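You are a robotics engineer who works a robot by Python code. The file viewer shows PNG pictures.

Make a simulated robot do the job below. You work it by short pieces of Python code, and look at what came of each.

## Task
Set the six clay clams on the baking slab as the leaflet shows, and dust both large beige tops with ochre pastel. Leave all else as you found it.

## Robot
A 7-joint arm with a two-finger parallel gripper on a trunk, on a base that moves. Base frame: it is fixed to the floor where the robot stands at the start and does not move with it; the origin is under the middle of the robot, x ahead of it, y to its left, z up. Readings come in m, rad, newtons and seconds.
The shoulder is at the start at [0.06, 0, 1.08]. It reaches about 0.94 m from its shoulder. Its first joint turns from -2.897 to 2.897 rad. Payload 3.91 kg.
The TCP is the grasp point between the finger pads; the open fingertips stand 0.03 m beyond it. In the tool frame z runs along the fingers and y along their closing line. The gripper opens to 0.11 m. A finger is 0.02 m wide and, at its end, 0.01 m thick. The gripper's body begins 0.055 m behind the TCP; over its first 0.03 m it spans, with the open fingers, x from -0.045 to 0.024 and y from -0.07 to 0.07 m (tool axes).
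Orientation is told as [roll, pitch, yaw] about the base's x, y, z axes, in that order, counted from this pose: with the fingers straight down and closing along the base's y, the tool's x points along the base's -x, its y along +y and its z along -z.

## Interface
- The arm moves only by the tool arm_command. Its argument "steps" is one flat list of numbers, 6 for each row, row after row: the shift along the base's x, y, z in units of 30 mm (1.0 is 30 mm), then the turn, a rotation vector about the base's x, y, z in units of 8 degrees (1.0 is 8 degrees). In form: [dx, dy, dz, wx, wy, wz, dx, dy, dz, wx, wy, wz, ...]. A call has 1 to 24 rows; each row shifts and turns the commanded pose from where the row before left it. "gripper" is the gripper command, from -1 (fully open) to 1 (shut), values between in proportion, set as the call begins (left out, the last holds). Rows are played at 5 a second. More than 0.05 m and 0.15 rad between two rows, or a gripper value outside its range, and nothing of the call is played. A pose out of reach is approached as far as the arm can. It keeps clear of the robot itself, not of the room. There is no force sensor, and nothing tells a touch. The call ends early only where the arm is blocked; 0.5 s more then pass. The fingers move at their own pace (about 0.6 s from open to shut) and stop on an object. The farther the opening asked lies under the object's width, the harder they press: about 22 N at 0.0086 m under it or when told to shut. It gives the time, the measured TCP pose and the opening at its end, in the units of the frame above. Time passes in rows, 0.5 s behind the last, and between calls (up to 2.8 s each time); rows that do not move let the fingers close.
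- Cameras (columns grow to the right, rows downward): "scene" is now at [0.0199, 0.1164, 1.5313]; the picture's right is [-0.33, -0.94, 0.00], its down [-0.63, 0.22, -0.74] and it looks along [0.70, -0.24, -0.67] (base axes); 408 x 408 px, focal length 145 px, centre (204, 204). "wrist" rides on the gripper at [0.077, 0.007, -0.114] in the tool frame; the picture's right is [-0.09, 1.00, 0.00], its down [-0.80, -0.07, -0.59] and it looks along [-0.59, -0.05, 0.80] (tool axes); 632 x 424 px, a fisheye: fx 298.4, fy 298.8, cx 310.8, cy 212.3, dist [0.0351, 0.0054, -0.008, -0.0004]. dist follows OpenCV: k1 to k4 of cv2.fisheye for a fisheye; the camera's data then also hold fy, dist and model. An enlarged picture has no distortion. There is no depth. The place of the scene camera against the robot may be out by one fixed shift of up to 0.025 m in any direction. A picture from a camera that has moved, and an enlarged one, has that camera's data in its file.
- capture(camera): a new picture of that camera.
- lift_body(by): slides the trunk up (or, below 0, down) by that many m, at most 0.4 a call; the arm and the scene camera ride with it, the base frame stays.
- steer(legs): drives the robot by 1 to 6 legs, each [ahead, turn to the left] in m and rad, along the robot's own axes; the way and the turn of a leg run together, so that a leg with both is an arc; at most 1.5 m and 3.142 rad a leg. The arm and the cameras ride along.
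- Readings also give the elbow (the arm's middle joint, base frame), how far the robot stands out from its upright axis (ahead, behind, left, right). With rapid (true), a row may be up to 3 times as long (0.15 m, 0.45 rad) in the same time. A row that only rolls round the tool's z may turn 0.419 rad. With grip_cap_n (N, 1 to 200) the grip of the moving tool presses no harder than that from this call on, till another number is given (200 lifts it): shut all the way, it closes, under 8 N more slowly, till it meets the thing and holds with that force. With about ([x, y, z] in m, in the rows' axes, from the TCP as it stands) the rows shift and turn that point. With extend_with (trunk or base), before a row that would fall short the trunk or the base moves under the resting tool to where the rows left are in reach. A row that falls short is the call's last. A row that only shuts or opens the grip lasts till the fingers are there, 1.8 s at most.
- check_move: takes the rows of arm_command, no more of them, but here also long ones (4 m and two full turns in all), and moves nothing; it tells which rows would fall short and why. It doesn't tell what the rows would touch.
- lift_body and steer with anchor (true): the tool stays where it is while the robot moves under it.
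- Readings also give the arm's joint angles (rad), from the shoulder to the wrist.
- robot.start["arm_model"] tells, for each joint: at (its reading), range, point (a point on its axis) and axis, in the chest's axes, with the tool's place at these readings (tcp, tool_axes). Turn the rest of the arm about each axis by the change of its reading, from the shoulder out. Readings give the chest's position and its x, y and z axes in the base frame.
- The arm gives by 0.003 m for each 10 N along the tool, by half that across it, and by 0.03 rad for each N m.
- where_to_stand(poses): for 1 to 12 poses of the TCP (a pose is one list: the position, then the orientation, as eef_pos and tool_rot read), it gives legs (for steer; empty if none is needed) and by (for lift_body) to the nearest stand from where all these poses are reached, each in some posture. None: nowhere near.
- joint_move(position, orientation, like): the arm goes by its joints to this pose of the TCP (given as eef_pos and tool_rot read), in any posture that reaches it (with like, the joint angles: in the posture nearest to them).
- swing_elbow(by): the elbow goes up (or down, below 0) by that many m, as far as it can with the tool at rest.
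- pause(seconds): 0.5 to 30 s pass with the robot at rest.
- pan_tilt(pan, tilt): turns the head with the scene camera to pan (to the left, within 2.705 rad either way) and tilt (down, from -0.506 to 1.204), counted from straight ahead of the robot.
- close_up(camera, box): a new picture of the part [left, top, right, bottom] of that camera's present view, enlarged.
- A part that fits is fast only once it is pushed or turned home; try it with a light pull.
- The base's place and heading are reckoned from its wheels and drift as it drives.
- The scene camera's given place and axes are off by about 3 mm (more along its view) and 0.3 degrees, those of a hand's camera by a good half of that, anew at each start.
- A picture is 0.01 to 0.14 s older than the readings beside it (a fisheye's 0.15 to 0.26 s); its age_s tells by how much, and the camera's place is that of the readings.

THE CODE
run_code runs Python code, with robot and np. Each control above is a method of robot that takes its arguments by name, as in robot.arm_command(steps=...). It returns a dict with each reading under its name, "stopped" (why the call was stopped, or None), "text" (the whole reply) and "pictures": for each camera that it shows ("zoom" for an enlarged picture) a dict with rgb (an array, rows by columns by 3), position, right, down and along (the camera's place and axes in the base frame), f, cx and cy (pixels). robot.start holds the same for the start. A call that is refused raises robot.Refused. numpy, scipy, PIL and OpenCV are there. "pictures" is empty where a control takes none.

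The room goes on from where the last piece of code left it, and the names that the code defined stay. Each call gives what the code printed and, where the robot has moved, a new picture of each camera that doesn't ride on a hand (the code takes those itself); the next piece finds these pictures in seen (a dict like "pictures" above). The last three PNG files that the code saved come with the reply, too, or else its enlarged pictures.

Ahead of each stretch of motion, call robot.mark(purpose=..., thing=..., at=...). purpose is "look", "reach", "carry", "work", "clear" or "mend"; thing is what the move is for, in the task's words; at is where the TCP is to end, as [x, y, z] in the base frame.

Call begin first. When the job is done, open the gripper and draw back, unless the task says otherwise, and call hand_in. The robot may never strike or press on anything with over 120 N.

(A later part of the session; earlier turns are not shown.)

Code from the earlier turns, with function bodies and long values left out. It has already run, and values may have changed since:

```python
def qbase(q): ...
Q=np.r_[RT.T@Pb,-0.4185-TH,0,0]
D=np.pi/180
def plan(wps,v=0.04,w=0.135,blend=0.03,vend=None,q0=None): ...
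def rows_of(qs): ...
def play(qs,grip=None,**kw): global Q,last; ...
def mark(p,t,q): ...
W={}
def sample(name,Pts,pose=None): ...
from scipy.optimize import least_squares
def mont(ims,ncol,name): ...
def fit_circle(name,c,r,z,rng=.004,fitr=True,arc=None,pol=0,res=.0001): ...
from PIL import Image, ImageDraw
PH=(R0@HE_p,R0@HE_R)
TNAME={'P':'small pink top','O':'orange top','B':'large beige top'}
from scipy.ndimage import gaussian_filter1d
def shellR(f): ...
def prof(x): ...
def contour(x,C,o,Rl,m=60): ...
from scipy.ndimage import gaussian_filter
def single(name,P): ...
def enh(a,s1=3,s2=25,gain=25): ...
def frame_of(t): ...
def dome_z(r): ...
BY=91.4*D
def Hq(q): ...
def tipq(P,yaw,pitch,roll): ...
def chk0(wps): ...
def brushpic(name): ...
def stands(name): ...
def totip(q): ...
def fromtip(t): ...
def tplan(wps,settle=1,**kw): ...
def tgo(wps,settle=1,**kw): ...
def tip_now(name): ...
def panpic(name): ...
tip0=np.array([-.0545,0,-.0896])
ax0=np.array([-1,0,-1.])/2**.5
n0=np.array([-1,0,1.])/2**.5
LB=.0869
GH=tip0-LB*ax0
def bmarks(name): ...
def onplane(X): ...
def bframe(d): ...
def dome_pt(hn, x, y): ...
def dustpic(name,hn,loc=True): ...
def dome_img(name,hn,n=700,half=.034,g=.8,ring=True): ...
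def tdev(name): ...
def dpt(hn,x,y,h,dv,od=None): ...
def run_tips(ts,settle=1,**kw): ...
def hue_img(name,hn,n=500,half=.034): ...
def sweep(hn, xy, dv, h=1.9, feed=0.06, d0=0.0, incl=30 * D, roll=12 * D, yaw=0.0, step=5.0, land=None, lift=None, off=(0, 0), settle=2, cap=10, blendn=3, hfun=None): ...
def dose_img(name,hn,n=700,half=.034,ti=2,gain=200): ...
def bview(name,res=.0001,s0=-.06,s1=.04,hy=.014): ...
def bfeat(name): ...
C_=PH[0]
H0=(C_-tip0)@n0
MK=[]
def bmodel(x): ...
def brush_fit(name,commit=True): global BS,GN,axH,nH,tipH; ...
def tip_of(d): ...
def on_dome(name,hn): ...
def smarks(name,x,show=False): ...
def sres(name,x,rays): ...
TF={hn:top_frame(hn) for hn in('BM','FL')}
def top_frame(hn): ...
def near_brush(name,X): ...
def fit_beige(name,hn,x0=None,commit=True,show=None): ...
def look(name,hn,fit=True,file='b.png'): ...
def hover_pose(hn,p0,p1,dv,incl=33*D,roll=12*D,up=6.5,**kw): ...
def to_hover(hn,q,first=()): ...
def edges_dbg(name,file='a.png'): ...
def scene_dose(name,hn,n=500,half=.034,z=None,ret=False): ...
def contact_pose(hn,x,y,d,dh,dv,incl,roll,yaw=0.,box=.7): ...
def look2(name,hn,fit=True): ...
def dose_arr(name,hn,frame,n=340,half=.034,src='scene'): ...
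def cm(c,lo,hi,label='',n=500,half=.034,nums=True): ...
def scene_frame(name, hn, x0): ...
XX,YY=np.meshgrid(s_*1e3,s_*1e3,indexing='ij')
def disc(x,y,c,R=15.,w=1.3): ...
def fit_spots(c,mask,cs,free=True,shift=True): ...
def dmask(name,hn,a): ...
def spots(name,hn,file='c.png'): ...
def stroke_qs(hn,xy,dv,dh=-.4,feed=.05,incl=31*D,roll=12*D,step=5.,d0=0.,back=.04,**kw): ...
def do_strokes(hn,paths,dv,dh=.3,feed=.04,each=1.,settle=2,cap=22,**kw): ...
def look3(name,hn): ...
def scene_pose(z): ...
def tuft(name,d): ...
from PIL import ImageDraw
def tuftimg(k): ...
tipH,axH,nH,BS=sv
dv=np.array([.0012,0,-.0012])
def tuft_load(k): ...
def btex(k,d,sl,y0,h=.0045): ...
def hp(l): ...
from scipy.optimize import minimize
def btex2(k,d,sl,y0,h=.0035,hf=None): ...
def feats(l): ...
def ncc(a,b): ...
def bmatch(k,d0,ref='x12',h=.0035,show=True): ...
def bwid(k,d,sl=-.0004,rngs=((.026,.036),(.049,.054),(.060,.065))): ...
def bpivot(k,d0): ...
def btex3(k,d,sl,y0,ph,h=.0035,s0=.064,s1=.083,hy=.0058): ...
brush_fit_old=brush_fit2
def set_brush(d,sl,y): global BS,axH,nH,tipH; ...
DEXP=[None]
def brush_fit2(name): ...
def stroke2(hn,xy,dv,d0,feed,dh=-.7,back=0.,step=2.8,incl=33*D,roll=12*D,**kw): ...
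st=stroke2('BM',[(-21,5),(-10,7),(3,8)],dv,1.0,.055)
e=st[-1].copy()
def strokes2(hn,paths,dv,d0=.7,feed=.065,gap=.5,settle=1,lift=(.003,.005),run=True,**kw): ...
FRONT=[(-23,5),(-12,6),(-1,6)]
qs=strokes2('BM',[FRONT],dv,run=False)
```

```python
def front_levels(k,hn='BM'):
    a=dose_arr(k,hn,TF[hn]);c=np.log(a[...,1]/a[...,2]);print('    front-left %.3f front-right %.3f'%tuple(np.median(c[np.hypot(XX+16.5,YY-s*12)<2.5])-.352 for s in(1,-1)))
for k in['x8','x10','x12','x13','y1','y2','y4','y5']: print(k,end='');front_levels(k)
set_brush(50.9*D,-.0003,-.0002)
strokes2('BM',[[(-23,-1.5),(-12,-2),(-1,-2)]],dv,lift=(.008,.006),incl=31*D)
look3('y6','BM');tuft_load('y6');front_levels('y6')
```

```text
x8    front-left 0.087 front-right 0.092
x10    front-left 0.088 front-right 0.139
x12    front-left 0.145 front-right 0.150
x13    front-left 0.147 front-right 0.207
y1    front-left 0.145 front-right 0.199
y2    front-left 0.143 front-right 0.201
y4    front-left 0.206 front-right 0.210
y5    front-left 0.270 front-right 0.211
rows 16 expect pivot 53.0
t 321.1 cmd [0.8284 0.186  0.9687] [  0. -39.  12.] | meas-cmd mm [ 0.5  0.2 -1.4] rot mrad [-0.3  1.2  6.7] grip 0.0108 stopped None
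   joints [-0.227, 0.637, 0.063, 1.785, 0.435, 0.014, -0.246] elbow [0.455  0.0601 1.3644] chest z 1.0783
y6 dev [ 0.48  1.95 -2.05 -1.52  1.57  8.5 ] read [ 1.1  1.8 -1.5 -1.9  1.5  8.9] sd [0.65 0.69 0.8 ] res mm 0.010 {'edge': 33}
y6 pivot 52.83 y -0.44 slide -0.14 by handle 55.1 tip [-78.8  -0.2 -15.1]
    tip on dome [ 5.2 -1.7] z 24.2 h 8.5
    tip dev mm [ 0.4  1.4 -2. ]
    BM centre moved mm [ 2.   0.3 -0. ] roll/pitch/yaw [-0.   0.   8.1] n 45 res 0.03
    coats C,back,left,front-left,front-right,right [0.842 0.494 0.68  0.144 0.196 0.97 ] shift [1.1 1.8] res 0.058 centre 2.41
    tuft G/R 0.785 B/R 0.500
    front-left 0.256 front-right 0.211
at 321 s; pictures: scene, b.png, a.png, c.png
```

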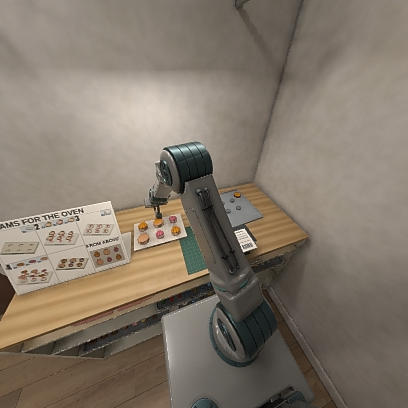

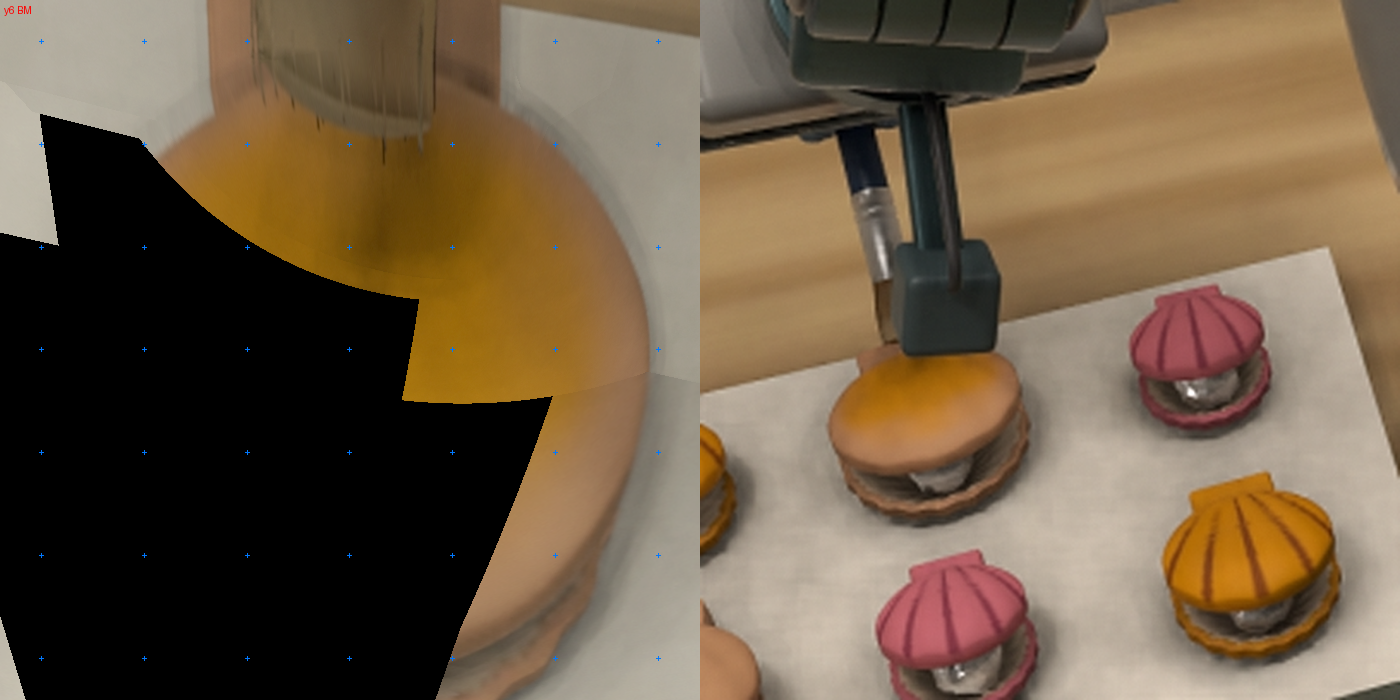

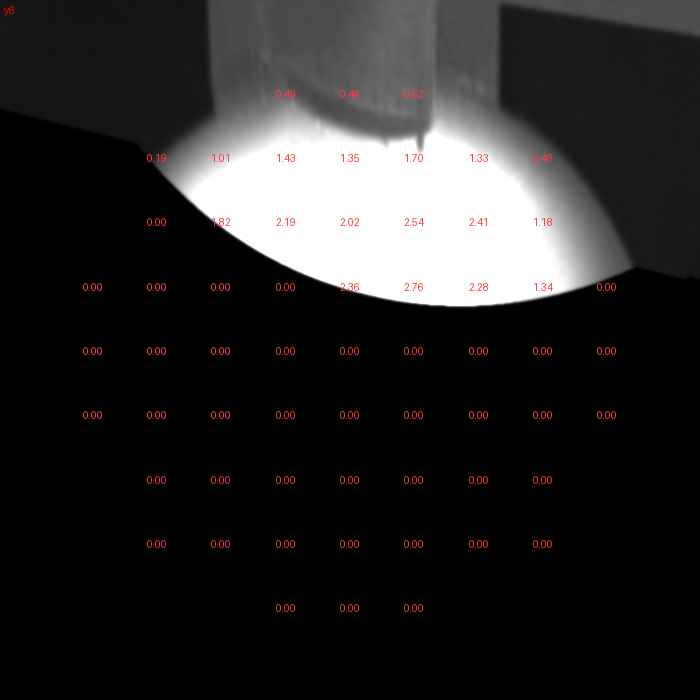

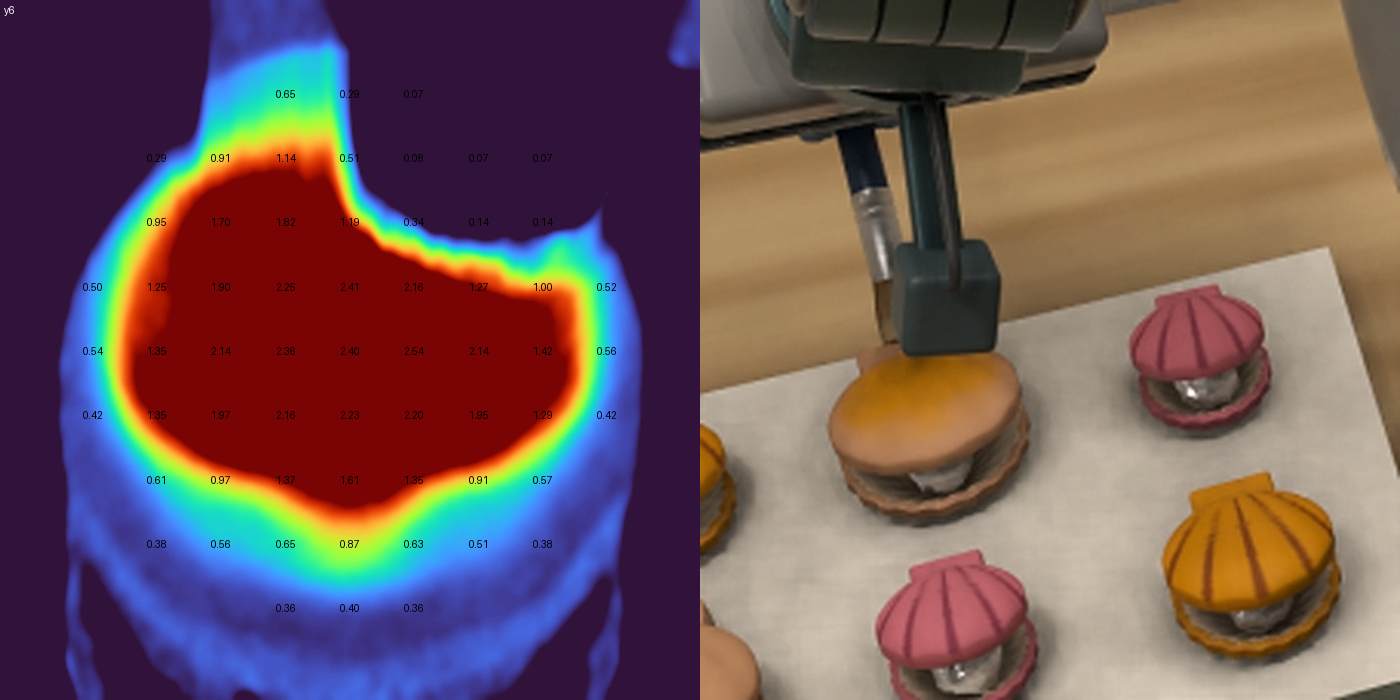

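```python
set_brush(53.3*D,-.0003,-.0002)
LE=.083
def gh_pose(G,o): q=np.r_[0,0,0,o];q[:3]=np.array(G)-Hq(q)@GH;return q
E0=np.array([.870,-.175,.8585]);OR=np.array([BY,45*D,0]);bd=np.array([-np.cos(BY),-np.sin(BY),0])
def arc_pose(b,up=0): return gh_pose(E0+LE*(np.cos(b*D)*bd+[0,0,np.sin(b*D)])+[0,0,up],OR)
wps=[np.r_[Q[0]+.002,Q[1]-.02,1.0,5*D,-34*D,11*D],[.83,-.06,1.005,72*D,8*D,2*D],arc_pose(53,.035),arc_pose(53,.008)]
qs=plan(wps,blend=.05)
for q in qs:
    H=Hq(q);a,n=bframe(BS[0]);print(q[:3].round(3),(q[3:]/D).round(0),'tip',totip(q)[:3].round(3),'end',(q[:3]+H@(GH-LE*a)).round(3),'maxu %.3f'%max((q[:3]+H@np.array(p))[0] for p in[(0,.1,.1),(0,-.1,.1),(.045,-.1,.1),(0,-.06,.25),(.06,0,.25),(.045,-.045,.3)]))
chk0(wps+[arc_pose(b) for b in(53,40,25,5)])
tv=tipH.copy();set_brush(0,0,0);print('first dab tip',totip(W['w5']['Q'])[:3],totip(W['w4']['Q'])[:3]);set_brush(53.3*D,-.0003,-.0002)
for k in['w4','w5','w6']:
    r=W[k]['r'];print(k,(np.array(r['eef_pos'])-qbase(W[k]['Q']))*1e3)
```

```text
[0.828 0.186 0.969] [  0. -39.  12.] tip [0.776 0.189 0.908] end [0.922 0.194 0.994] maxu 0.815
[0.829 0.176 0.985] [  3. -36.  11.] tip [0.775 0.176 0.927] end [0.924 0.188 1.006] maxu 0.824
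[0.83  0.154 0.997] [  9. -32.  11.] tip [0.771 0.147 0.943] end [0.924 0.176 1.01 ] maxu 0.844
[0.83  0.132 1.   ] [ 15. -28.  10.] tip [0.769 0.118 0.951] end [0.922 0.164 1.007] maxu 0.862
[0.83  0.11  1.001] [ 22. -24.   9.] tip [0.768 0.088 0.957] end [0.919 0.152 1.001] maxu 0.879
[0.83  0.089 1.002] [ 28. -20.   8.] tip [0.768 0.058 0.962] end [0.914 0.139 0.994] maxu 0.895
[0.83  0.067 1.002] [ 34. -16.   7.] tip [0.77  0.028 0.967] end [0.907 0.126 0.988] maxu 0.909
[0.83  0.046 1.003] [ 41. -12.   6.] tip [ 0.773 -0.001  0.973] end [0.9   0.111 0.982] maxu 0.922
[0.83  0.025 1.003] [47. -8.  5.] tip [ 0.777 -0.03   0.978] end [0.891 0.096 0.976] maxu 0.932
[0.83  0.004 1.004] [53. -4.  5.] tip [ 0.783 -0.057  0.984] end [0.883 0.079 0.97 ] maxu 0.939
[ 0.83  -0.017  1.004] [59.  0.  4.] tip [ 0.789 -0.084  0.99 ] end [0.874 0.061 0.964] maxu 0.944
[ 0.831 -0.039  1.004] [65.  4.  3.] tip [ 0.797 -0.111  0.995] end [0.865 0.04  0.957] maxu 0.948
[ 0.834 -0.062  1.003] [70.  9.  2.] tip [ 0.806 -0.137  1.001] end [0.86  0.015 0.949] maxu 0.952
[ 0.838 -0.087  1.001] [75. 15.  2.] tip [ 0.817 -0.163  1.007] end [ 0.856 -0.013  0.94 ] maxu 0.955
[ 0.844 -0.112  0.998] [79. 21.  1.] tip [ 0.829 -0.189  1.012] end [ 0.857 -0.045  0.929] maxu 0.960
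[ 0.851 -0.138  0.994] [82. 27.  1.] tip [ 0.841 -0.214  1.018] end [ 0.859 -0.078  0.918] maxu 0.964
[ 0.858 -0.164  0.991] [85. 34.  1.] tip [ 0.853 -0.237  1.022] end [ 0.862 -0.113  0.908] maxu 0.966
[ 0.865 -0.19   0.986] [89. 40.  0.] tip [ 0.864 -0.259  1.025] end [ 0.866 -0.148  0.898] maxu 0.968
[ 0.871 -0.21   0.973] [91. 45.  0.] tip [ 0.873 -0.275  1.018] end [ 0.87  -0.175  0.881] maxu 0.969
[ 0.871 -0.21   0.958] [91. 45.  0.] tip [ 0.873 -0.276  1.003] end [ 0.87  -0.175  0.866] maxu 0.969
every row is in reach
first dab tip [ 0.8649 -0.3761  0.8672] [ 0.8659 -0.3771  0.8807]
w4 [ 0.573  -4.108  -0.2814]
w5 [ 2.0757 -3.0299  2.0186]
w6 [ 1.0607 -4.5771 -2.1814]
at 321 s; pictures: scene
```

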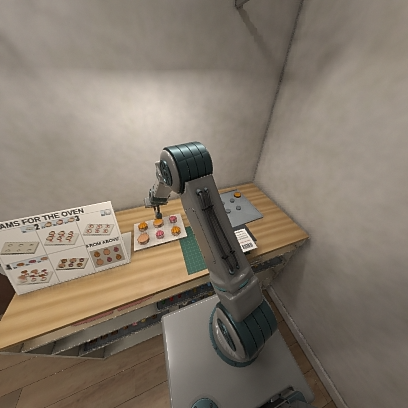

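```python
qs=plan(wps[:3]+[arc_pose(54,.004)],blend=.05)
qs=qs[:-1]+[arc_pose(b) for b in(54,48,41,33,25,18,12,7.5,5)]
mark('work','brush',qs[-1]);play(qs,grip_cap_n=22)
brushpic('z0');set_brush(5*D,0,0)
try: brush_fit_old('z0')
except Exception as e: print(e)
print(bmatch('z0',5,ref='x2'),bpivot('z0',5*D)/D)
Image.fromarray(W['z0']['rgb']).resize((1264,848),Image.LANCZOS).save('a.png')
```

```text
t 327.5 cmd [ 0.8717 -0.2427  0.8906] [91.4 45.   0. ] | meas-cmd mm [ 1.8 -2.4 -1.2] rot mrad [7.2 5.2 4.8] grip 0.0108 stopped None
   joints [0.052, 1.148, -0.22, 1.04, -0.714, 0.962, -1.309] elbow [ 0.5671 -0.0253  1.2036] chest z 1.0785
z0 pivot deg 14.16 slide mm 0.34 up 1.31 tip [-68.6   2.7 -71.8] res [ -0.6   0.9 -10.3   1.3   0. ] scene None
z0 match pivot 7.14 y 0.06 slide 1.22 corr 0.47
[7.1371 0.0574 1.2197] 25.648115452383408
at 327 s; pictures: scene, a.png
```

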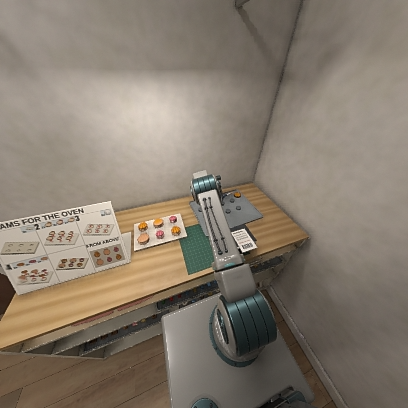

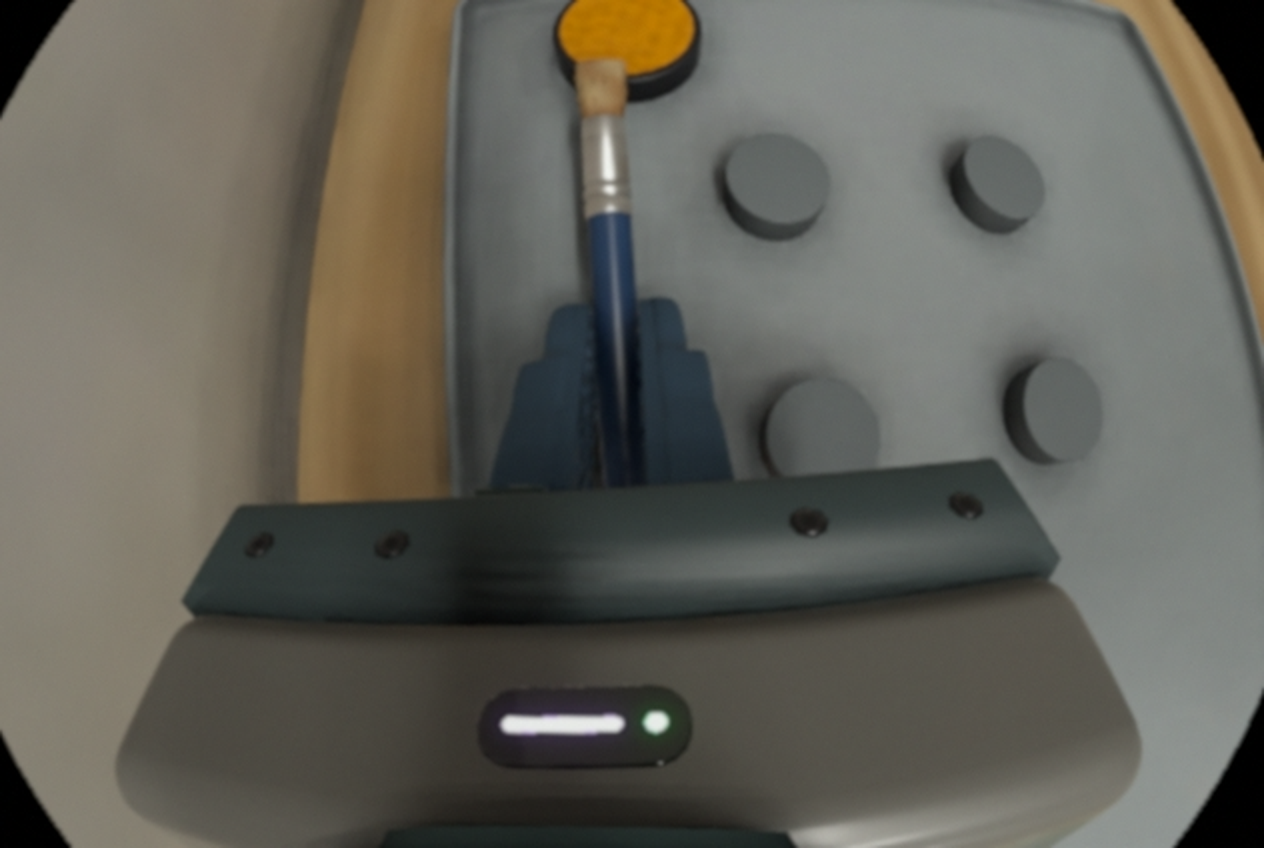

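```python
ims=[]
for k in['w3','x2','x4','x5','z0']:
    a,s,y=bview(k,res=.0001,s0=-.06,s1=.03,hy=.012);a=a/np.percentile(a[...,0],95)*235
    im=Image.fromarray(np.clip(a,0,255).astype(np.uint8).transpose(1,0,2));ImageDraw.Draw(im).text((3,3),k,fill=(255,0,0));ims.append(im)
    try: print(k,(bfeat(k)*1e3).round(2))
    except Exception as e: print(k,e)
M=Image.new('RGB',(240*len(ims),900))
for i,im in enumerate(ims): M.paste(im,(i*240,0))
M.save('d.png');print(MK,H0,C_,tip0,ax0,n0)
for d in(0,5,7,10,12,14): print(d,(bmodel([d*D,-.0003,.0013])[0]*1e3).round(2),bmodel([d*D,-.0003,.0013])[1].round(4))
```

```text
w3 [-44.88 -16.12   1.96   0.18  10.94   0.31  14.34]
x2 [-43.81 -12.13   7.68  -0.44  11.43  -1.19  13.78]
x4 [-43.51 -10.9    9.78  -0.03  11.55   0.23  14.86]
x5 [-42.81  -7.1   16.52   0.13  11.84   0.25  14.82]
z0 [-41.99  -5.53  22.22  -0.61  12.41   1.52  20.94]
[(np.float64(0.03823611703313643), 0.0059), (np.float64(0.06752092557745734), 0.0033), (np.float64(0.0868353002430999), 0.0012)] 0.1547770576062347 [-0.0729  0.0077  0.1109] [-0.0545  0.     -0.0896] [-0.7071  0.     -0.7071] [-0.7071  0.      0.7071]
0 [-45.07 -16.34   1.74] [1.0085 1.0085]
5 [-43.99 -12.49   7.95] [1.0293 1.0557]
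7 [-43.65 -11.03  10.4 ] [1.0378 1.0757]
10 [-43.23  -8.95  14.03] [1.0508 1.107 ]
12 [-43.01  -7.64  16.4 ] [1.0595 1.1288]
14 [-42.86  -6.4   18.73] [1.0683 1.1512]
at 327 s; pictures: d.png
```

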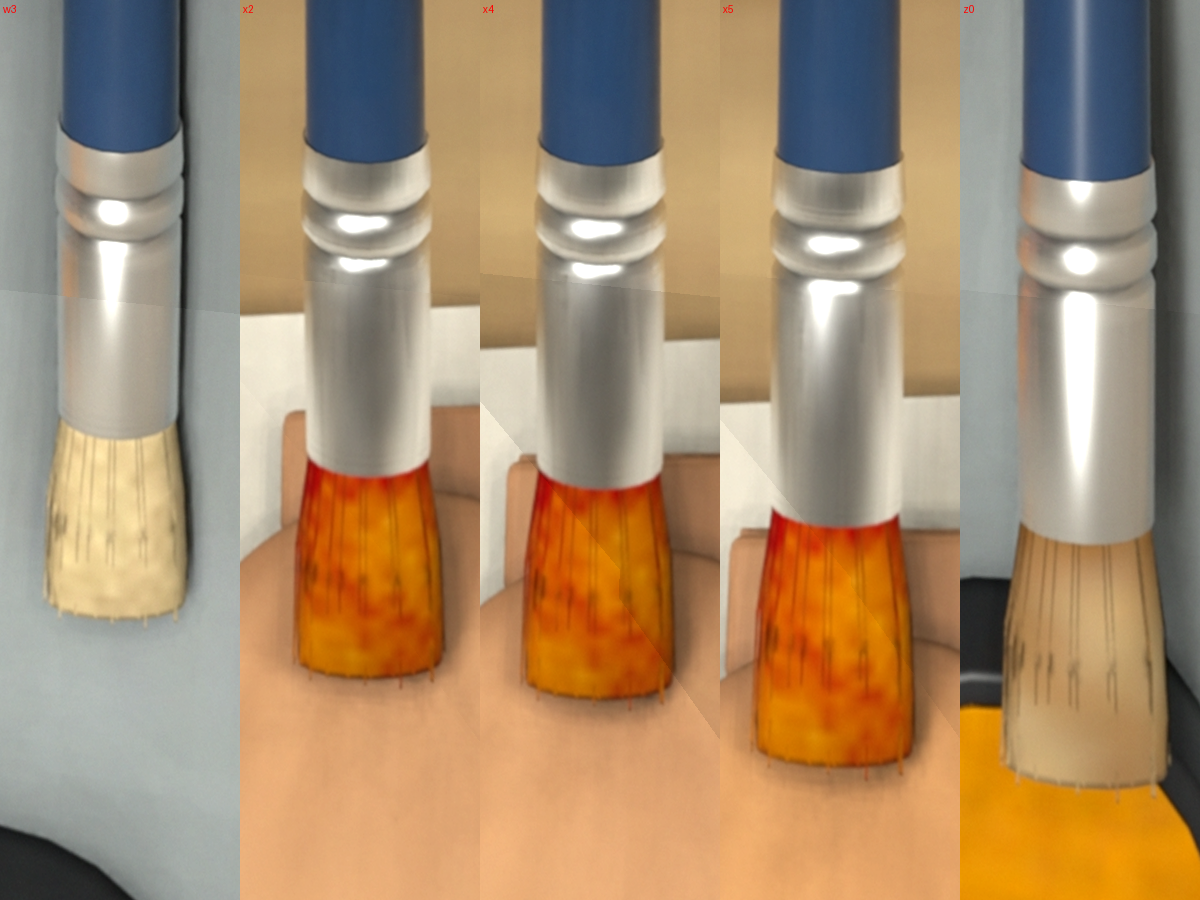

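```python
def btex4(k,x,y0,h=.003):
    a,n=bframe(x[0]);G=GH+x[1]*a+x[2]*n
    s=np.arange(.0695,.083,.0001);y=np.arange(-.0056,.0056,.0001)
    v=dict(W[k]);v['tiles']=W[k]['tiles'][:1];W['_b']=v
    t=sample('_b',G+s[:,None,None]*a+h*n+(y0*s[:,None,None]/.087-y[None,:,None])*np.array([0,1.,0]),PH).astype(float)
    l=np.log(t[...,0]+8);return (gaussian_filter(l,(3,.8))-gaussian_filter(l,(3,4)))
REFS={'x2':([5.3*D,-.0002,.0013],None),'x5':([12.6*D,-.0002,.0013],1.1e-3),'x8':([26*D,-.0003,.0013],-.4e-3),'x12':([35.5*D,-.0004,.0013],.59e-3),'x14':([41.2*D,-.0004,.0013],.51e-3),'y1':([45.1*D,-.0002,.0013],0)}
def marks2(k):
    a,s,y=bview(k,s1=.045);a=a.astype(float)+4;RB=np.log(a[...,0]/a[...,2])
    p=-RB[:,(s>-.052)&(s<-.049)].mean(1);g=gaussian_filter1d(p,1.5,order=1)
    def sub(j): return y[j]+.0001*.5*(g[j-1]-g[j+1])/(g[j-1]-2*g[j]+g[j+1])
    j1=g[3:len(y)//2-20].argmax()+3;j2=g[len(y)//2+20:-3].argmin()+len(y)//2+20;y1,w1=-(sub(j1)+sub(j2))/2,sub(j2)-sub(j1)
    m=bfeat(k);return m[0],m[1],w1
def brush_fit4(k,x0,commit=True,ww=.00008):
    s1,s2,w1=marks2(k)
    def geo(x):
        s_,sc=bmodel(x);return np.array([(s_[0]-s1)/.00012,(s_[1]-s2)/.00012,(sc[0]*.01114-w1)/ww])
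    xg=least_squares(lambda x:np.r_[geo(x),(x[2]-x0[2])/.004,(x[1]-x0[1])/.003],x0,x_scale=[.01,.001,.001]).x
    a,n=bframe(xg[0]);v=np.array(C_)-(GH+xg[1]*a+xg[2]*n+.076*a);ang=np.arctan2(v@a,v@n)
    def va(r):
        a,n=bframe(REFS[r][0][0]);v=np.array(C_)-(GH+.076*a);return abs(np.arctan2(v@a,v@n)-ang)
    ref=min([r for r in REFS if REFS[r][1] is not None],key=va);R_=btex4(ref,*REFS[ref])
    def c(p):
        x=np.array([p[0]*D,p[1]*1e-3,p[2]*1e-3]);return -150*ncc(btex4(k,x,p[3]*1e-3),R_)+np.sum(geo(x)**2)/2
    p0=np.r_[xg[0]/D,xg[1:]*1e3,0];p0[3]=min((c(np.r_[p0[:3],y]),y) for y in np.arange(-2.5,2.6,.12))[1]
    s=minimize(c,p0,method='Nelder-Mead',options=dict(initial_simplex=[p0]+[p0+e for e in np.diag([1,.3,.8,.06])],xatol=.01,fatol=1e-2,maxfev=500));p=s.x
    x=np.array([p[0]*D,p[1]*1e-3,p[2]*1e-3]);a,n=bframe(x[0]);t=GH+(LB+x[1])*a+x[2]*n+[0,(p[3]+.2)*1e-3,0]
    print(k,'geo',np.r_[xg[0]/D,xg[1:]*1e3].round(2),'| pivot %.2f slide %.2f up %.2f y %.2f'%tuple(p),'ref',ref,'corr %.2f'%ncc(btex4(k,x,p[3]*1e-3),R_),'res',geo(x).round(1),'tip',(t*1e3).round(1))
    if commit:
        global tipH,axH,nH,BS
        tipH,axH,nH,BS=t,a,n,x
    return x
for k,d in[('x4',7),('x9',28),('x11',32),('x13',39.6),('x15',43.5),('y2',46.5),('y3',48),('y4',49),('y5',51),('y6',53)]: brush_fit4(k,[d*D,-.0003,.0013],commit=False)
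brush_fit4('z0',[8*D,0,.008],ww=.0002)
```

```text
x4 geo [ 7.07 -0.12  1.11] | pivot 6.92 slide -0.06 up 1.11 y 0.18 ref x5 corr 0.97 res [ 0.3 -0.4 -0. ] tip [-62.1   0.4 -80.8]
x9 geo [27.63 -0.37  1.99] | pivot 27.62 slide -0.39 up 2.08 y 0.56 ref x8 corr 0.97 res [-0.2  0.  -0. ] tip [-76.2   0.8 -52. ]
x11 geo [33.43 -0.25 -0.5 ] | pivot 33.34 slide -0.24 up -0.57 y 0.49 ref x12 corr 0.98 res [ 0.4 -0.2  0.1] tip [-77.8   0.7 -46.2]
x13 geo [40.95 -0.47 -0.6 ] | pivot 40.70 slide -0.46 up -0.34 y 0.05 ref x14 corr 0.97 res [0.4 0.2 0.8] tip [-79.2   0.3 -35. ]
x15 geo [42.5  -0.79  1.08] | pivot 44.10 slide -0.59 up 0.09 y 0.08 ref x14 corr 0.98 res [0.1 0.6 0.2] tip [-79.4   0.3 -29.4]
y2 geo [53.28  0.28 -2.95] | pivot 47.04 slide -0.62 up 0.33 y -0.24 ref y1 corr 0.92 res [-0.4  1.7 -1.8] tip [-79.3  -0.  -24.8]
y3 geo [56.97  0.28 -5.42] | pivot 51.25 slide -0.68 up -3.04 y -0.36 ref y1 corr 0.91 res [-0.9  2.  -2.5] tip [-79.1  -0.2 -21.8]
y4 geo [60.23  1.32 -5.95] | pivot 60.74 slide 1.33 up -6.34 y 0.68 ref y1 corr 0.50 res [ 0.2 -0.6 -0.1] tip [-79.7   0.9 -10.3]
y5 geo [ 83.76  -1.36 -28.26] | pivot 82.35 slide -2.83 up -28.87 y 1.14 ref y1 corr 0.40 res [-0.5  1.  -2.8] tip [-77.4   1.3  -0.1]
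y6 geo [ 84.74  -0.12 -26.8 ] | pivot 83.21 slide -1.79 up -27.36 y 1.17 ref y1 corr 0.37 res [-0.7  0.9 -3.3] tip [-76.8   1.4   3. ]
z0 geo [10.55 -1.86  8.78] | pivot 9.80 slide -2.61 up 10.77 y 0.62 ref x5 corr 0.91 res [-0.2  0.4  0.2] tip [-68.1   0.8 -67.9]
at 327 s; pictures: none, as the robot has not moved
```

```python
def set_pivot():
    global PV,SPV
    a,n=bframe(BS[0]);G=GH+BS[1]*a+BS[2]*n;SPV=(.0075-G[0])/a[0];PV=G+SPV*a
set_pivot();print(PV,SPV)
def tip_of(d):
    a,n=bframe(d);a0,n0_=bframe(BS[0]);r=tipH-PV
    return PV+(r@a0)*a+(r@n0_)*n+[0,tipH[1],0]
def state_of(d):
    a,n=bframe(d);G=PV-SPV*a;return np.array([d,(G-GH)@a,(G-GH)@n])
def brush_fit5(k,d0,commit=True,ww=.00012,sp=.0007):
    global tipH,axH,nH,BS
    try: s1,s2,w1=marks2(k)
    except Exception as e: print(e);s1=s2=w1=0
    def geo(x):
        s_,sc=bmodel(x);a,n=bframe(x[0]);e=GH+x[1]*a+x[2]*n+SPV*a-PV
        return np.array([(s_[0]-s1)/.00018,(s_[1]-s2)/.00018,(sc[0]*.01114-w1)/ww,e[0]/sp,e[2]/sp])
    def rho(r): return np.sum(np.sqrt(1+r*r)-1)
    x0=state_of(d0*D)
    def vang(x): a,n=bframe(x[0]);v=np.array(C_)-(GH+x[1]*a+x[2]*n+.076*a);return np.arctan2(v@a,v@n)
    ref=min([r for r in REFS if REFS[r][1] is not None],key=lambda r:abs(vang(REFS[r][0])-vang(x0)));R_=btex4(ref,*REFS[ref])
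    def c(p):
        x=np.array([p[0]*D,p[1]*1e-3,p[2]*1e-3]);return -150*ncc(btex4(k,x,p[3]*1e-3),R_)+rho(geo(x))
    cand=[]
    for d in d0+np.array([-3,-1.5,0,1.5,3,5]):
        x=state_of(d*D);cand+=[(c([d,x[1]*1e3,x[2]*1e3,y]),d,x[1]*1e3,x[2]*1e3,y) for y in np.arange(-1.5,2.1,.14)]
    p0=np.array(min(cand)[1:])
    s=minimize(c,p0,method='Nelder-Mead',options=dict(initial_simplex=[p0]+[p0+e for e in np.diag([1,.3,.6,.06])],xatol=.01,fatol=1e-2,maxfev=500));p=s.x
    x=np.array([p[0]*D,p[1]*1e-3,p[2]*1e-3]);a,n=bframe(x[0]);t=GH+(LB+x[1])*a+x[2]*n+[0,(p[3]+.2)*1e-3,0]
    print(k,'pivot %.2f slide %.2f up %.2f y %.2f'%tuple(p),'ref',ref,'corr %.2f'%ncc(btex4(k,x,p[3]*1e-3),R_),'res',geo(x).round(1),'tip',(t*1e3).round(1))
    if commit: tipH,axH,nH,BS=t,a,n,x;set_pivot()
    return x
def brush_fit2(name):
    d0=DEXP[0] if DEXP[0] is not None else BS[0]/D;DEXP[0]=None;return brush_fit5(name,d0)
print('tip now',totip(Q)[:3].round(4))
def pan_path(incl=29,roll=0):
    o=[BY,(45-incl)*D-BS[0],roll*D];t0=totip(Q)
    wp=[np.r_[t0[0]-.001,t0[1]-.012,t0[2]+.012,BY,t0[4]-8*D,0],np.r_[.8665,-.379,.893,BY,o[1]+4*D,o[2]],np.r_[.866,-.382,.876,o]]
    ts=plan(wp,q0=t0,v=.02,w=.12,blend=.012)[:-1]+[np.r_[.866,v,z,o] for v,z in[(-.382,.875),(-.381,.8715),(-.378,.870),(-.374,.8693),(-.370,.8688),(-.367,.874),(-.363,.886)]]
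    return [fromtip(t) for t in ts]
qs=pan_path()
for q in qs: print(q[:3].round(4),(q[3:]/D).round(1),totip(q)[:3].round(4),(q[:3]+Hq(q)@(tipH-.17*axH)).round(4))
print(robot.check_move(steps=[float(x) for row in rows_of(qs) for x in row])['text'][:400])
```

```text
[ 0.0075  0.     -0.0146] -0.0056618639704033615
tip now [ 0.8732 -0.3389  0.8907]
[ 0.8717 -0.2427  0.8906] [91.4 45.   0. ] [ 0.8732 -0.3389  0.8907] [ 0.8691 -0.1714  0.8618]
[ 0.8713 -0.2473  0.9   ] [91.4 42.   0. ] [ 0.8728 -0.3433  0.8952] [ 0.8687 -0.1746  0.8749]
[ 0.8704 -0.2562  0.9149] [91.4 36.1  0. ] [ 0.8719 -0.3513  0.9001] [ 0.8677 -0.1814  0.8975]
[ 0.8693 -0.265   0.9245] [91.4 30.1  0. ] [ 0.8707 -0.358   0.8999] [ 0.8666 -0.1888  0.915 ]
[ 0.8681 -0.2744  0.9321] [91.4 24.2  0. ] [ 0.8695 -0.3643  0.8981] [ 0.8654 -0.1975  0.9306]
[ 0.8669 -0.2846  0.939 ] [91.4 18.2  0. ] [ 0.8682 -0.3706  0.8958] [ 0.8642 -0.208   0.9454]
[ 0.8658 -0.2957  0.9437] [91.4 12.3  0. ] [ 0.867  -0.3767  0.8918] [ 0.8632 -0.2201  0.958 ]
[ 0.8651 -0.3041  0.9409] [91.4  7.8  0. ] [ 0.8662 -0.3808  0.8828] [ 0.8625 -0.2299  0.961 ]
[ 0.865  -0.3069  0.9352] [91.4  6.2  0. ] [ 0.866 -0.382  0.875] [ 0.8624 -0.2334  0.9574]
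[ 0.865  -0.3059  0.9317] [91.4  6.2  0. ] [ 0.866  -0.381   0.8715] [ 0.8624 -0.2324  0.9539]
[ 0.865  -0.3029  0.9302] [91.4  6.2  0. ] [ 0.866 -0.378  0.87 ] [ 0.8624 -0.2294  0.9524]
[ 0.865  -0.2989  0.9295] [91.4  6.2  0. ] [ 0.866  -0.374   0.8693] [ 0.8624 -0.2254  0.9517]
[ 0.865  -0.2949  0.929 ] [91.4  6.2  0. ] [ 0.866  -0.37    0.8688] [ 0.8624 -0.2214  0.9512]
[ 0.865  -0.2919  0.9342] [91.4  6.2  0. ] [ 0.866 -0.367  0.874] [ 0.8624 -0.2184  0.9564]
[ 0.865  -0.2879  0.9462] [91.4  6.2  0. ] [ 0.866 -0.363  0.886] [ 0.8624 -0.2144  0.9684]
every row is in reach
at 327 s; pictures: scene
```

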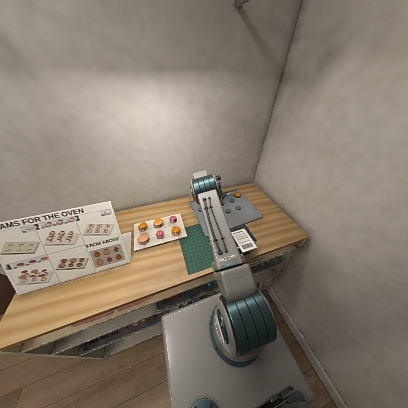

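```python
mark('work','ochre pastel',qs[-3]);play(qs,grip_cap_n=22)
brushpic('z1');brush_fit5('z1',11.5)
def tuft_load(k):
    a,n=bframe(BS[0]);G=GH+BS[1]*a+BS[2]*n
    s=np.linspace(.070,.085,60);y=np.linspace(-.005,.005,40)
    t=sample(k,G+s[:,None,None]*a+.003*n+(tipH[1]-y[None,:,None])*np.array([0,1.,0]),PH).astype(float)+1
    print('    tuft G/R %.3f B/R %.3f'%((t[...,1]/t[...,0]).mean(),(t[...,2]/t[...,0]).mean()))
tuft_load('z1')
f=fit_circle('z1',[.867,-.379],.023,.8655,arc=(130,400));print(f['c'],f['r'])
mont([Image.fromarray(W['z1']['rgb']).resize((1043,700),Image.LANCZOS).crop((170,0,870,700)),Image.fromarray(W['z1']['tiles'][0]['rgb']).resize((700,700),Image.LANCZOS)],2,'a.png')
```

```text
t 330.7 cmd [ 0.865  -0.2879  0.9462] [91.4  6.2  0. ] | meas-cmd mm [ 0.2 -0.4 -0.7] rot mrad [-0.8 -1.   4.9] grip 0.0107 stopped None
   joints [0.456, 1.147, 0.199, 0.695, -0.293, 1.274, -1.892] elbow [ 0.5371 -0.1503  1.2033] chest z 1.0785
z1 pivot 13.43 slide -2.16 up 11.14 y 0.76 ref x5 corr 0.85 res [0.6 0.  4.3 0.4 0. ] tip [-71.1   1.  -63. ]
    tuft G/R 0.453 B/R 0.018
[ 0.8675 -0.3796] 0.02354678208541962
at 331 s; pictures: scene, a.png
```

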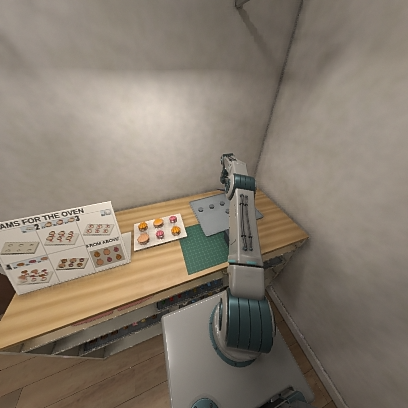

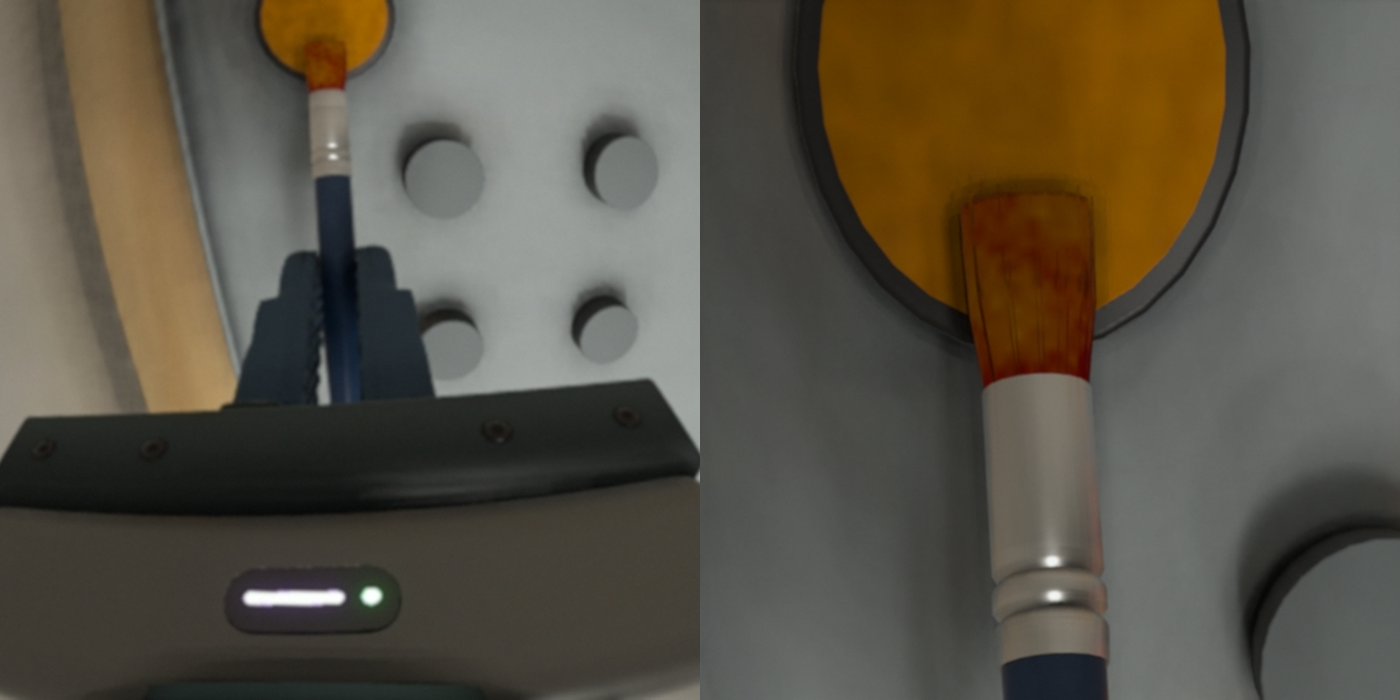

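```python
st=stroke2('BM',[(-23,-1),(-12,-1),(-1,-1)],dv,.7,.065);hv=st[0].copy();hv[0]-=.003;hv[2]+=.005
h2=hv.copy();h2[1]-=.012;h2[2]+=.028;h2[3]=6*D
wps=[[.855,-.255,.99,85*D,5*D,1*D],[.825,.05,1.02,25*D,0,9*D],h2,hv]
qs=plan(wps,blend=.04);qs+=[qs[-1]]
for q in qs:
    H=Hq(q);print(q[:3].round(3),(q[3:]/D).round(0),'tip',totip(q)[:3].round(3),'maxu %.3f'%max((q[:3]+H@np.array(p))[0] for p in[tipH-.17*axH,(0,.1,.1),(.045,-.1,.1),(0,-.06,.25),(.06,0,.25),(.045,-.045,.3)]))
r=robot.check_move(steps=[float(x) for row in rows_of(qs) for x in row])['text'];print(r[:300])
if r.startswith('every'):
    mark('carry','brush',hv);play(qs,grip_cap_n=22);look3('z2','BM');tuft_load('z2')
```

```text
[ 0.865 -0.288  0.946] [91.  6.  0.] tip [ 0.866 -0.365  0.891] maxu 0.964
[ 0.861 -0.276  0.962] [89.  6.  0.] tip [ 0.859 -0.353  0.906] maxu 0.963
[ 0.855 -0.246  0.987] [83.  5.  1.] tip [ 0.844 -0.322  0.93 ] maxu 0.962
[ 0.85  -0.208  0.995] [76.  4.  2.] tip [ 0.829 -0.281  0.937] maxu 0.964
[ 0.847 -0.17   0.998] [68.  4.  3.] tip [ 0.815 -0.238  0.94 ] maxu 0.963
[ 0.843 -0.131  1.002] [61.  3.  4.] tip [ 0.801 -0.193  0.943] maxu 0.961
[ 0.839 -0.093  1.006] [53.  2.  5.] tip [ 0.789 -0.147  0.946] maxu 0.955
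[ 0.835 -0.054  1.01 ] [45.  2.  6.] tip [ 0.778 -0.1    0.949] maxu 0.947
[ 0.831 -0.015  1.014] [38.  1.  7.] tip [ 0.769 -0.052  0.953] maxu 0.937
[0.828 0.024 1.017] [30.  0.  8.] tip [ 0.761 -0.004  0.955] maxu 0.924
[0.823 0.063 1.016] [23. -0.  9.] tip [0.753 0.046 0.954] maxu 0.908
[0.817 0.102 1.01 ] [16. -1. 10.] tip [0.746 0.095 0.947] maxu 0.891
[0.811 0.141 1.001] [ 9. -2. 11.] tip [0.74  0.143 0.938] maxu 0.883
[0.807 0.166 0.985] [ 3. -2. 12.] tip [0.738 0.176 0.921] maxu 0.880
[0.807 0.172 0.971] [ 0. -2. 12.] tip [0.739 0.186 0.906] maxu 0.880
[0.807 0.172 0.971] [ 0. -2. 12.] tip [0.739 0.186 0.906] maxu 0.880
every row is in reach
t 334.1 cmd [0.8074 0.1723 0.9705] [ 0.  -2.1 12. ] | meas-cmd mm [ 2.6 -0.7 -1.6] rot mrad [-3.4  0.2  6.9] grip 0.0107 stopped None
   joints [-0.169, 0.773, 0.063, 1.365, 0.188, 0.934, 0.099] elbow [0.4966 0.0544 1.3248] chest z 1.0785
z2 dev [ 1.93  1.12 -0.79 -2.85 -1.51  7.95] read [ 2.1  0.7 -0.9 -2.9  0.5  9.4] sd [0.16 0.26 0.11] res mm 0.025 {'edge': 79}
z2 pivot 13.48 slide -1.92 up 10.42 y 0.70 ref x5 corr 0.95 res [ 0.8  0.4  1.   0.3 -1.1] tip [-70.9   0.9 -63.7]
    tip on dome [-30.2   0.3] z 16.2 h 10.7
    tip dev mm [ 1.9  0.4 -0.9]
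    BM centre moved mm [1.9 0.1 0. ] roll/pitch/yaw [ 0. -0.  8.] n 53 res 0.04
    coats C,back,left,front-left,front-right,right [0.389 0.191 1.007 0.212 0.032 0.708] shift [ 0.  -3.1] res 0.077 centre 2.59
    tuft G/R 0.489 B/R 0.015
at 334 s; pictures: scene, b.png, a.png, c.png
```

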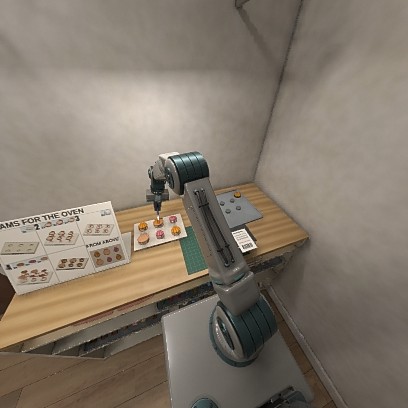

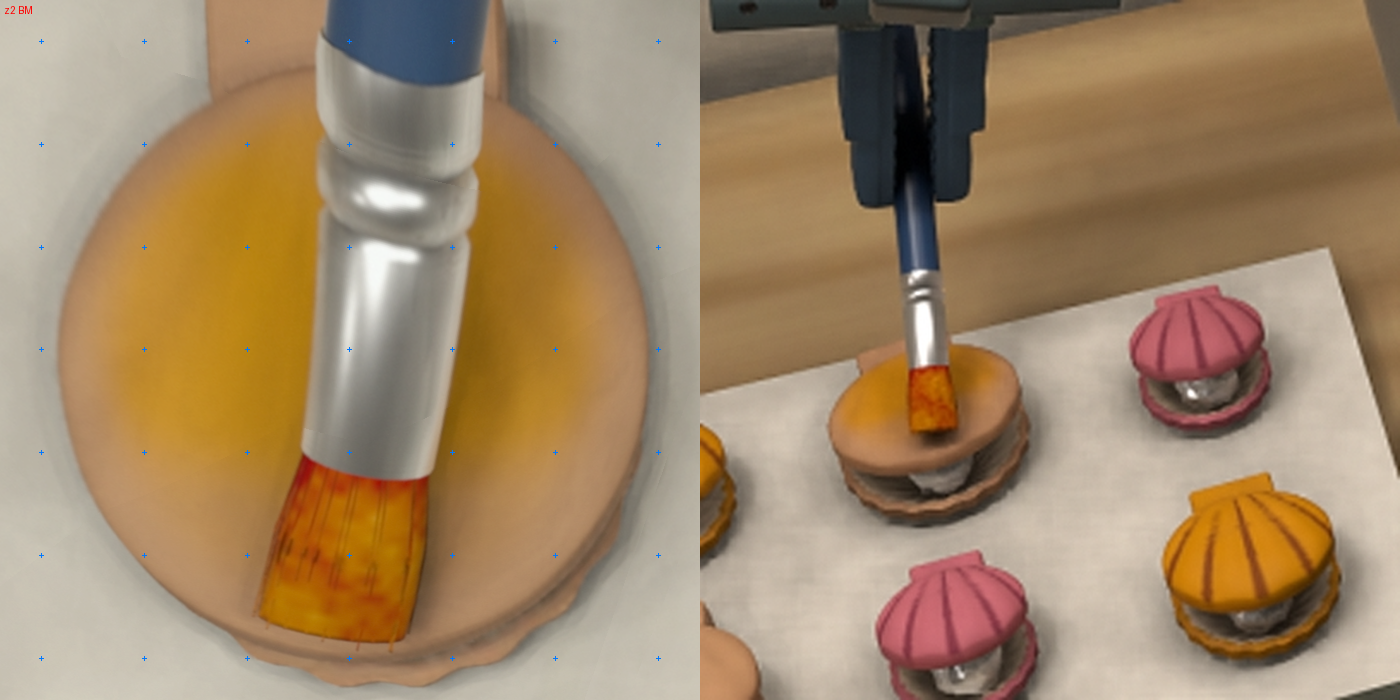

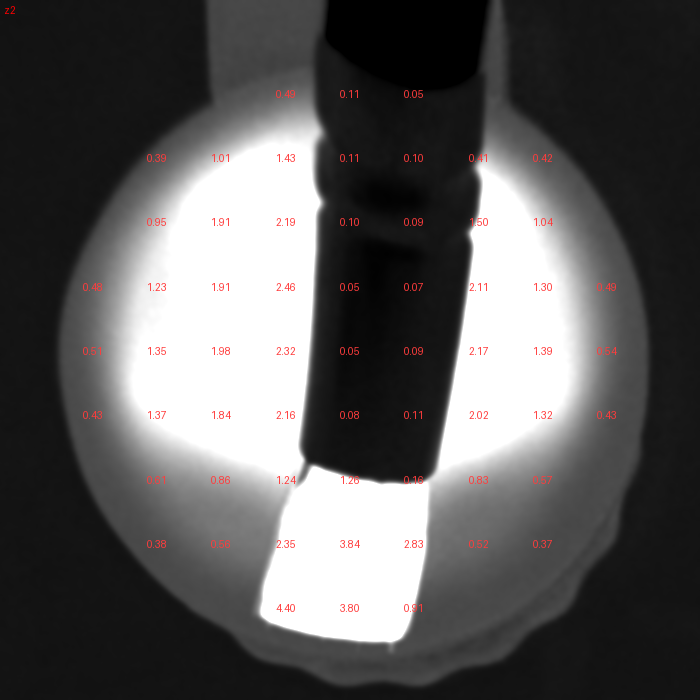

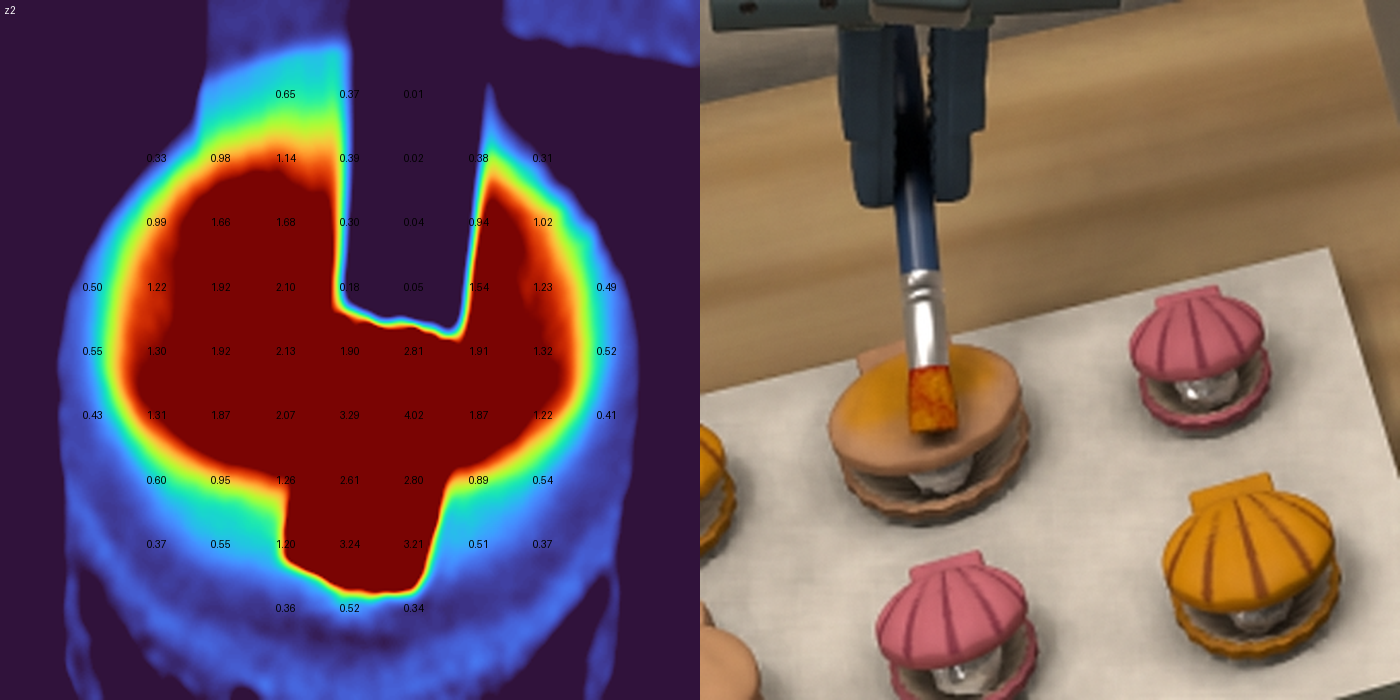

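```python
def strokes2(hn,paths,dv,d0=.7,feed=.065,gap=.5,settle=1,lift=(.003,.005),run=True,direct=False,**kw):
    qs=[Q.copy()];d=d0
    for i,xy in enumerate(paths):
        k={a:(b[i] if isinstance(b,list) else b) for a,b in kw.items()}
        st=stroke2(hn,xy,dv,d,feed,**k);hv=st[0].copy();hv[0]-=.003;hv[2]+=.003
        qs=(qs+[hv] if direct and i==0 else to_hover(hn,hv,qs))+st;e=st[-1].copy()
        l=lift if i==len(paths)-1 else (.002,.004)
        e[0]+=l[0];e[2]+=l[1];qs.append(e)
        d+=feed*np.linalg.norm(np.diff(np.array(xy,float),axis=0),axis=1).sum()+gap
    qs+=[qs[-1]]*settle;DEXP[0]=BS[0]/D+d-gap;print('rows',len(qs)-1,'expect pivot %.1f'%DEXP[0])
    if not run: return qs
    mark('work',TNAME['B'],qs[-1]);return play(qs,grip_cap_n=22)
dv=np.array([.0015,.0003,-.0012])
strokes2('BM',[[(-21,-1.5),(-12,-1.5),(-2,-1.5)]],dv,d0=.5,lift=(.008,.006),direct=True)
look3('z3','BM');tuft_load('z3');front_levels('z3')
```

```text
rows 12 expect pivot 15.2
t 336.6 cmd [0.8439 0.1748 0.9722] [ 0.  -3.2 12. ] | meas-cmd mm [ 1.  -2.9 -1.3] rot mrad [-1.4  0.2  3.9] grip 0.0107 stopped None
   joints [-0.171, 0.855, 0.056, 1.199, 0.178, 0.995, 0.106] elbow [0.5141 0.056  1.2993] chest z 1.0785
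z3 dev [-1.07  0.5  -2.97 -2.11 -1.22  7.97] read [ 1.3 -0.1 -1.  -1.7 -0.8  7.3] sd [0.2  0.32 0.14] res mm 0.014 {'edge': 73}
z3 pivot 15.54 slide -1.71 up 10.32 y 0.74 ref x5 corr 0.95 res [ 0.4  0.4  1.9  0.5 -0.3] tip [-72.3   0.9 -61.1]
    tip on dome [ 2.3 -2.8] z 23.5 h 7.6
    tip dev mm [-1.1 -0.2 -3.1]
    BM centre moved mm [ 2.  -0.1  0. ] roll/pitch/yaw [ 0.  -0.   8.3] n 49 res 0.05
    coats C,back,left,front-left,front-right,right [0.763 0.678 0.462 0.498 0.2   0.984] shift [-0.3  3.1] res 0.084 centre 2.20
    tuft G/R 0.523 B/R 0.015
    front-left 0.881 front-right 0.251
at 337 s; pictures: scene, b.png, a.png, c.png
```

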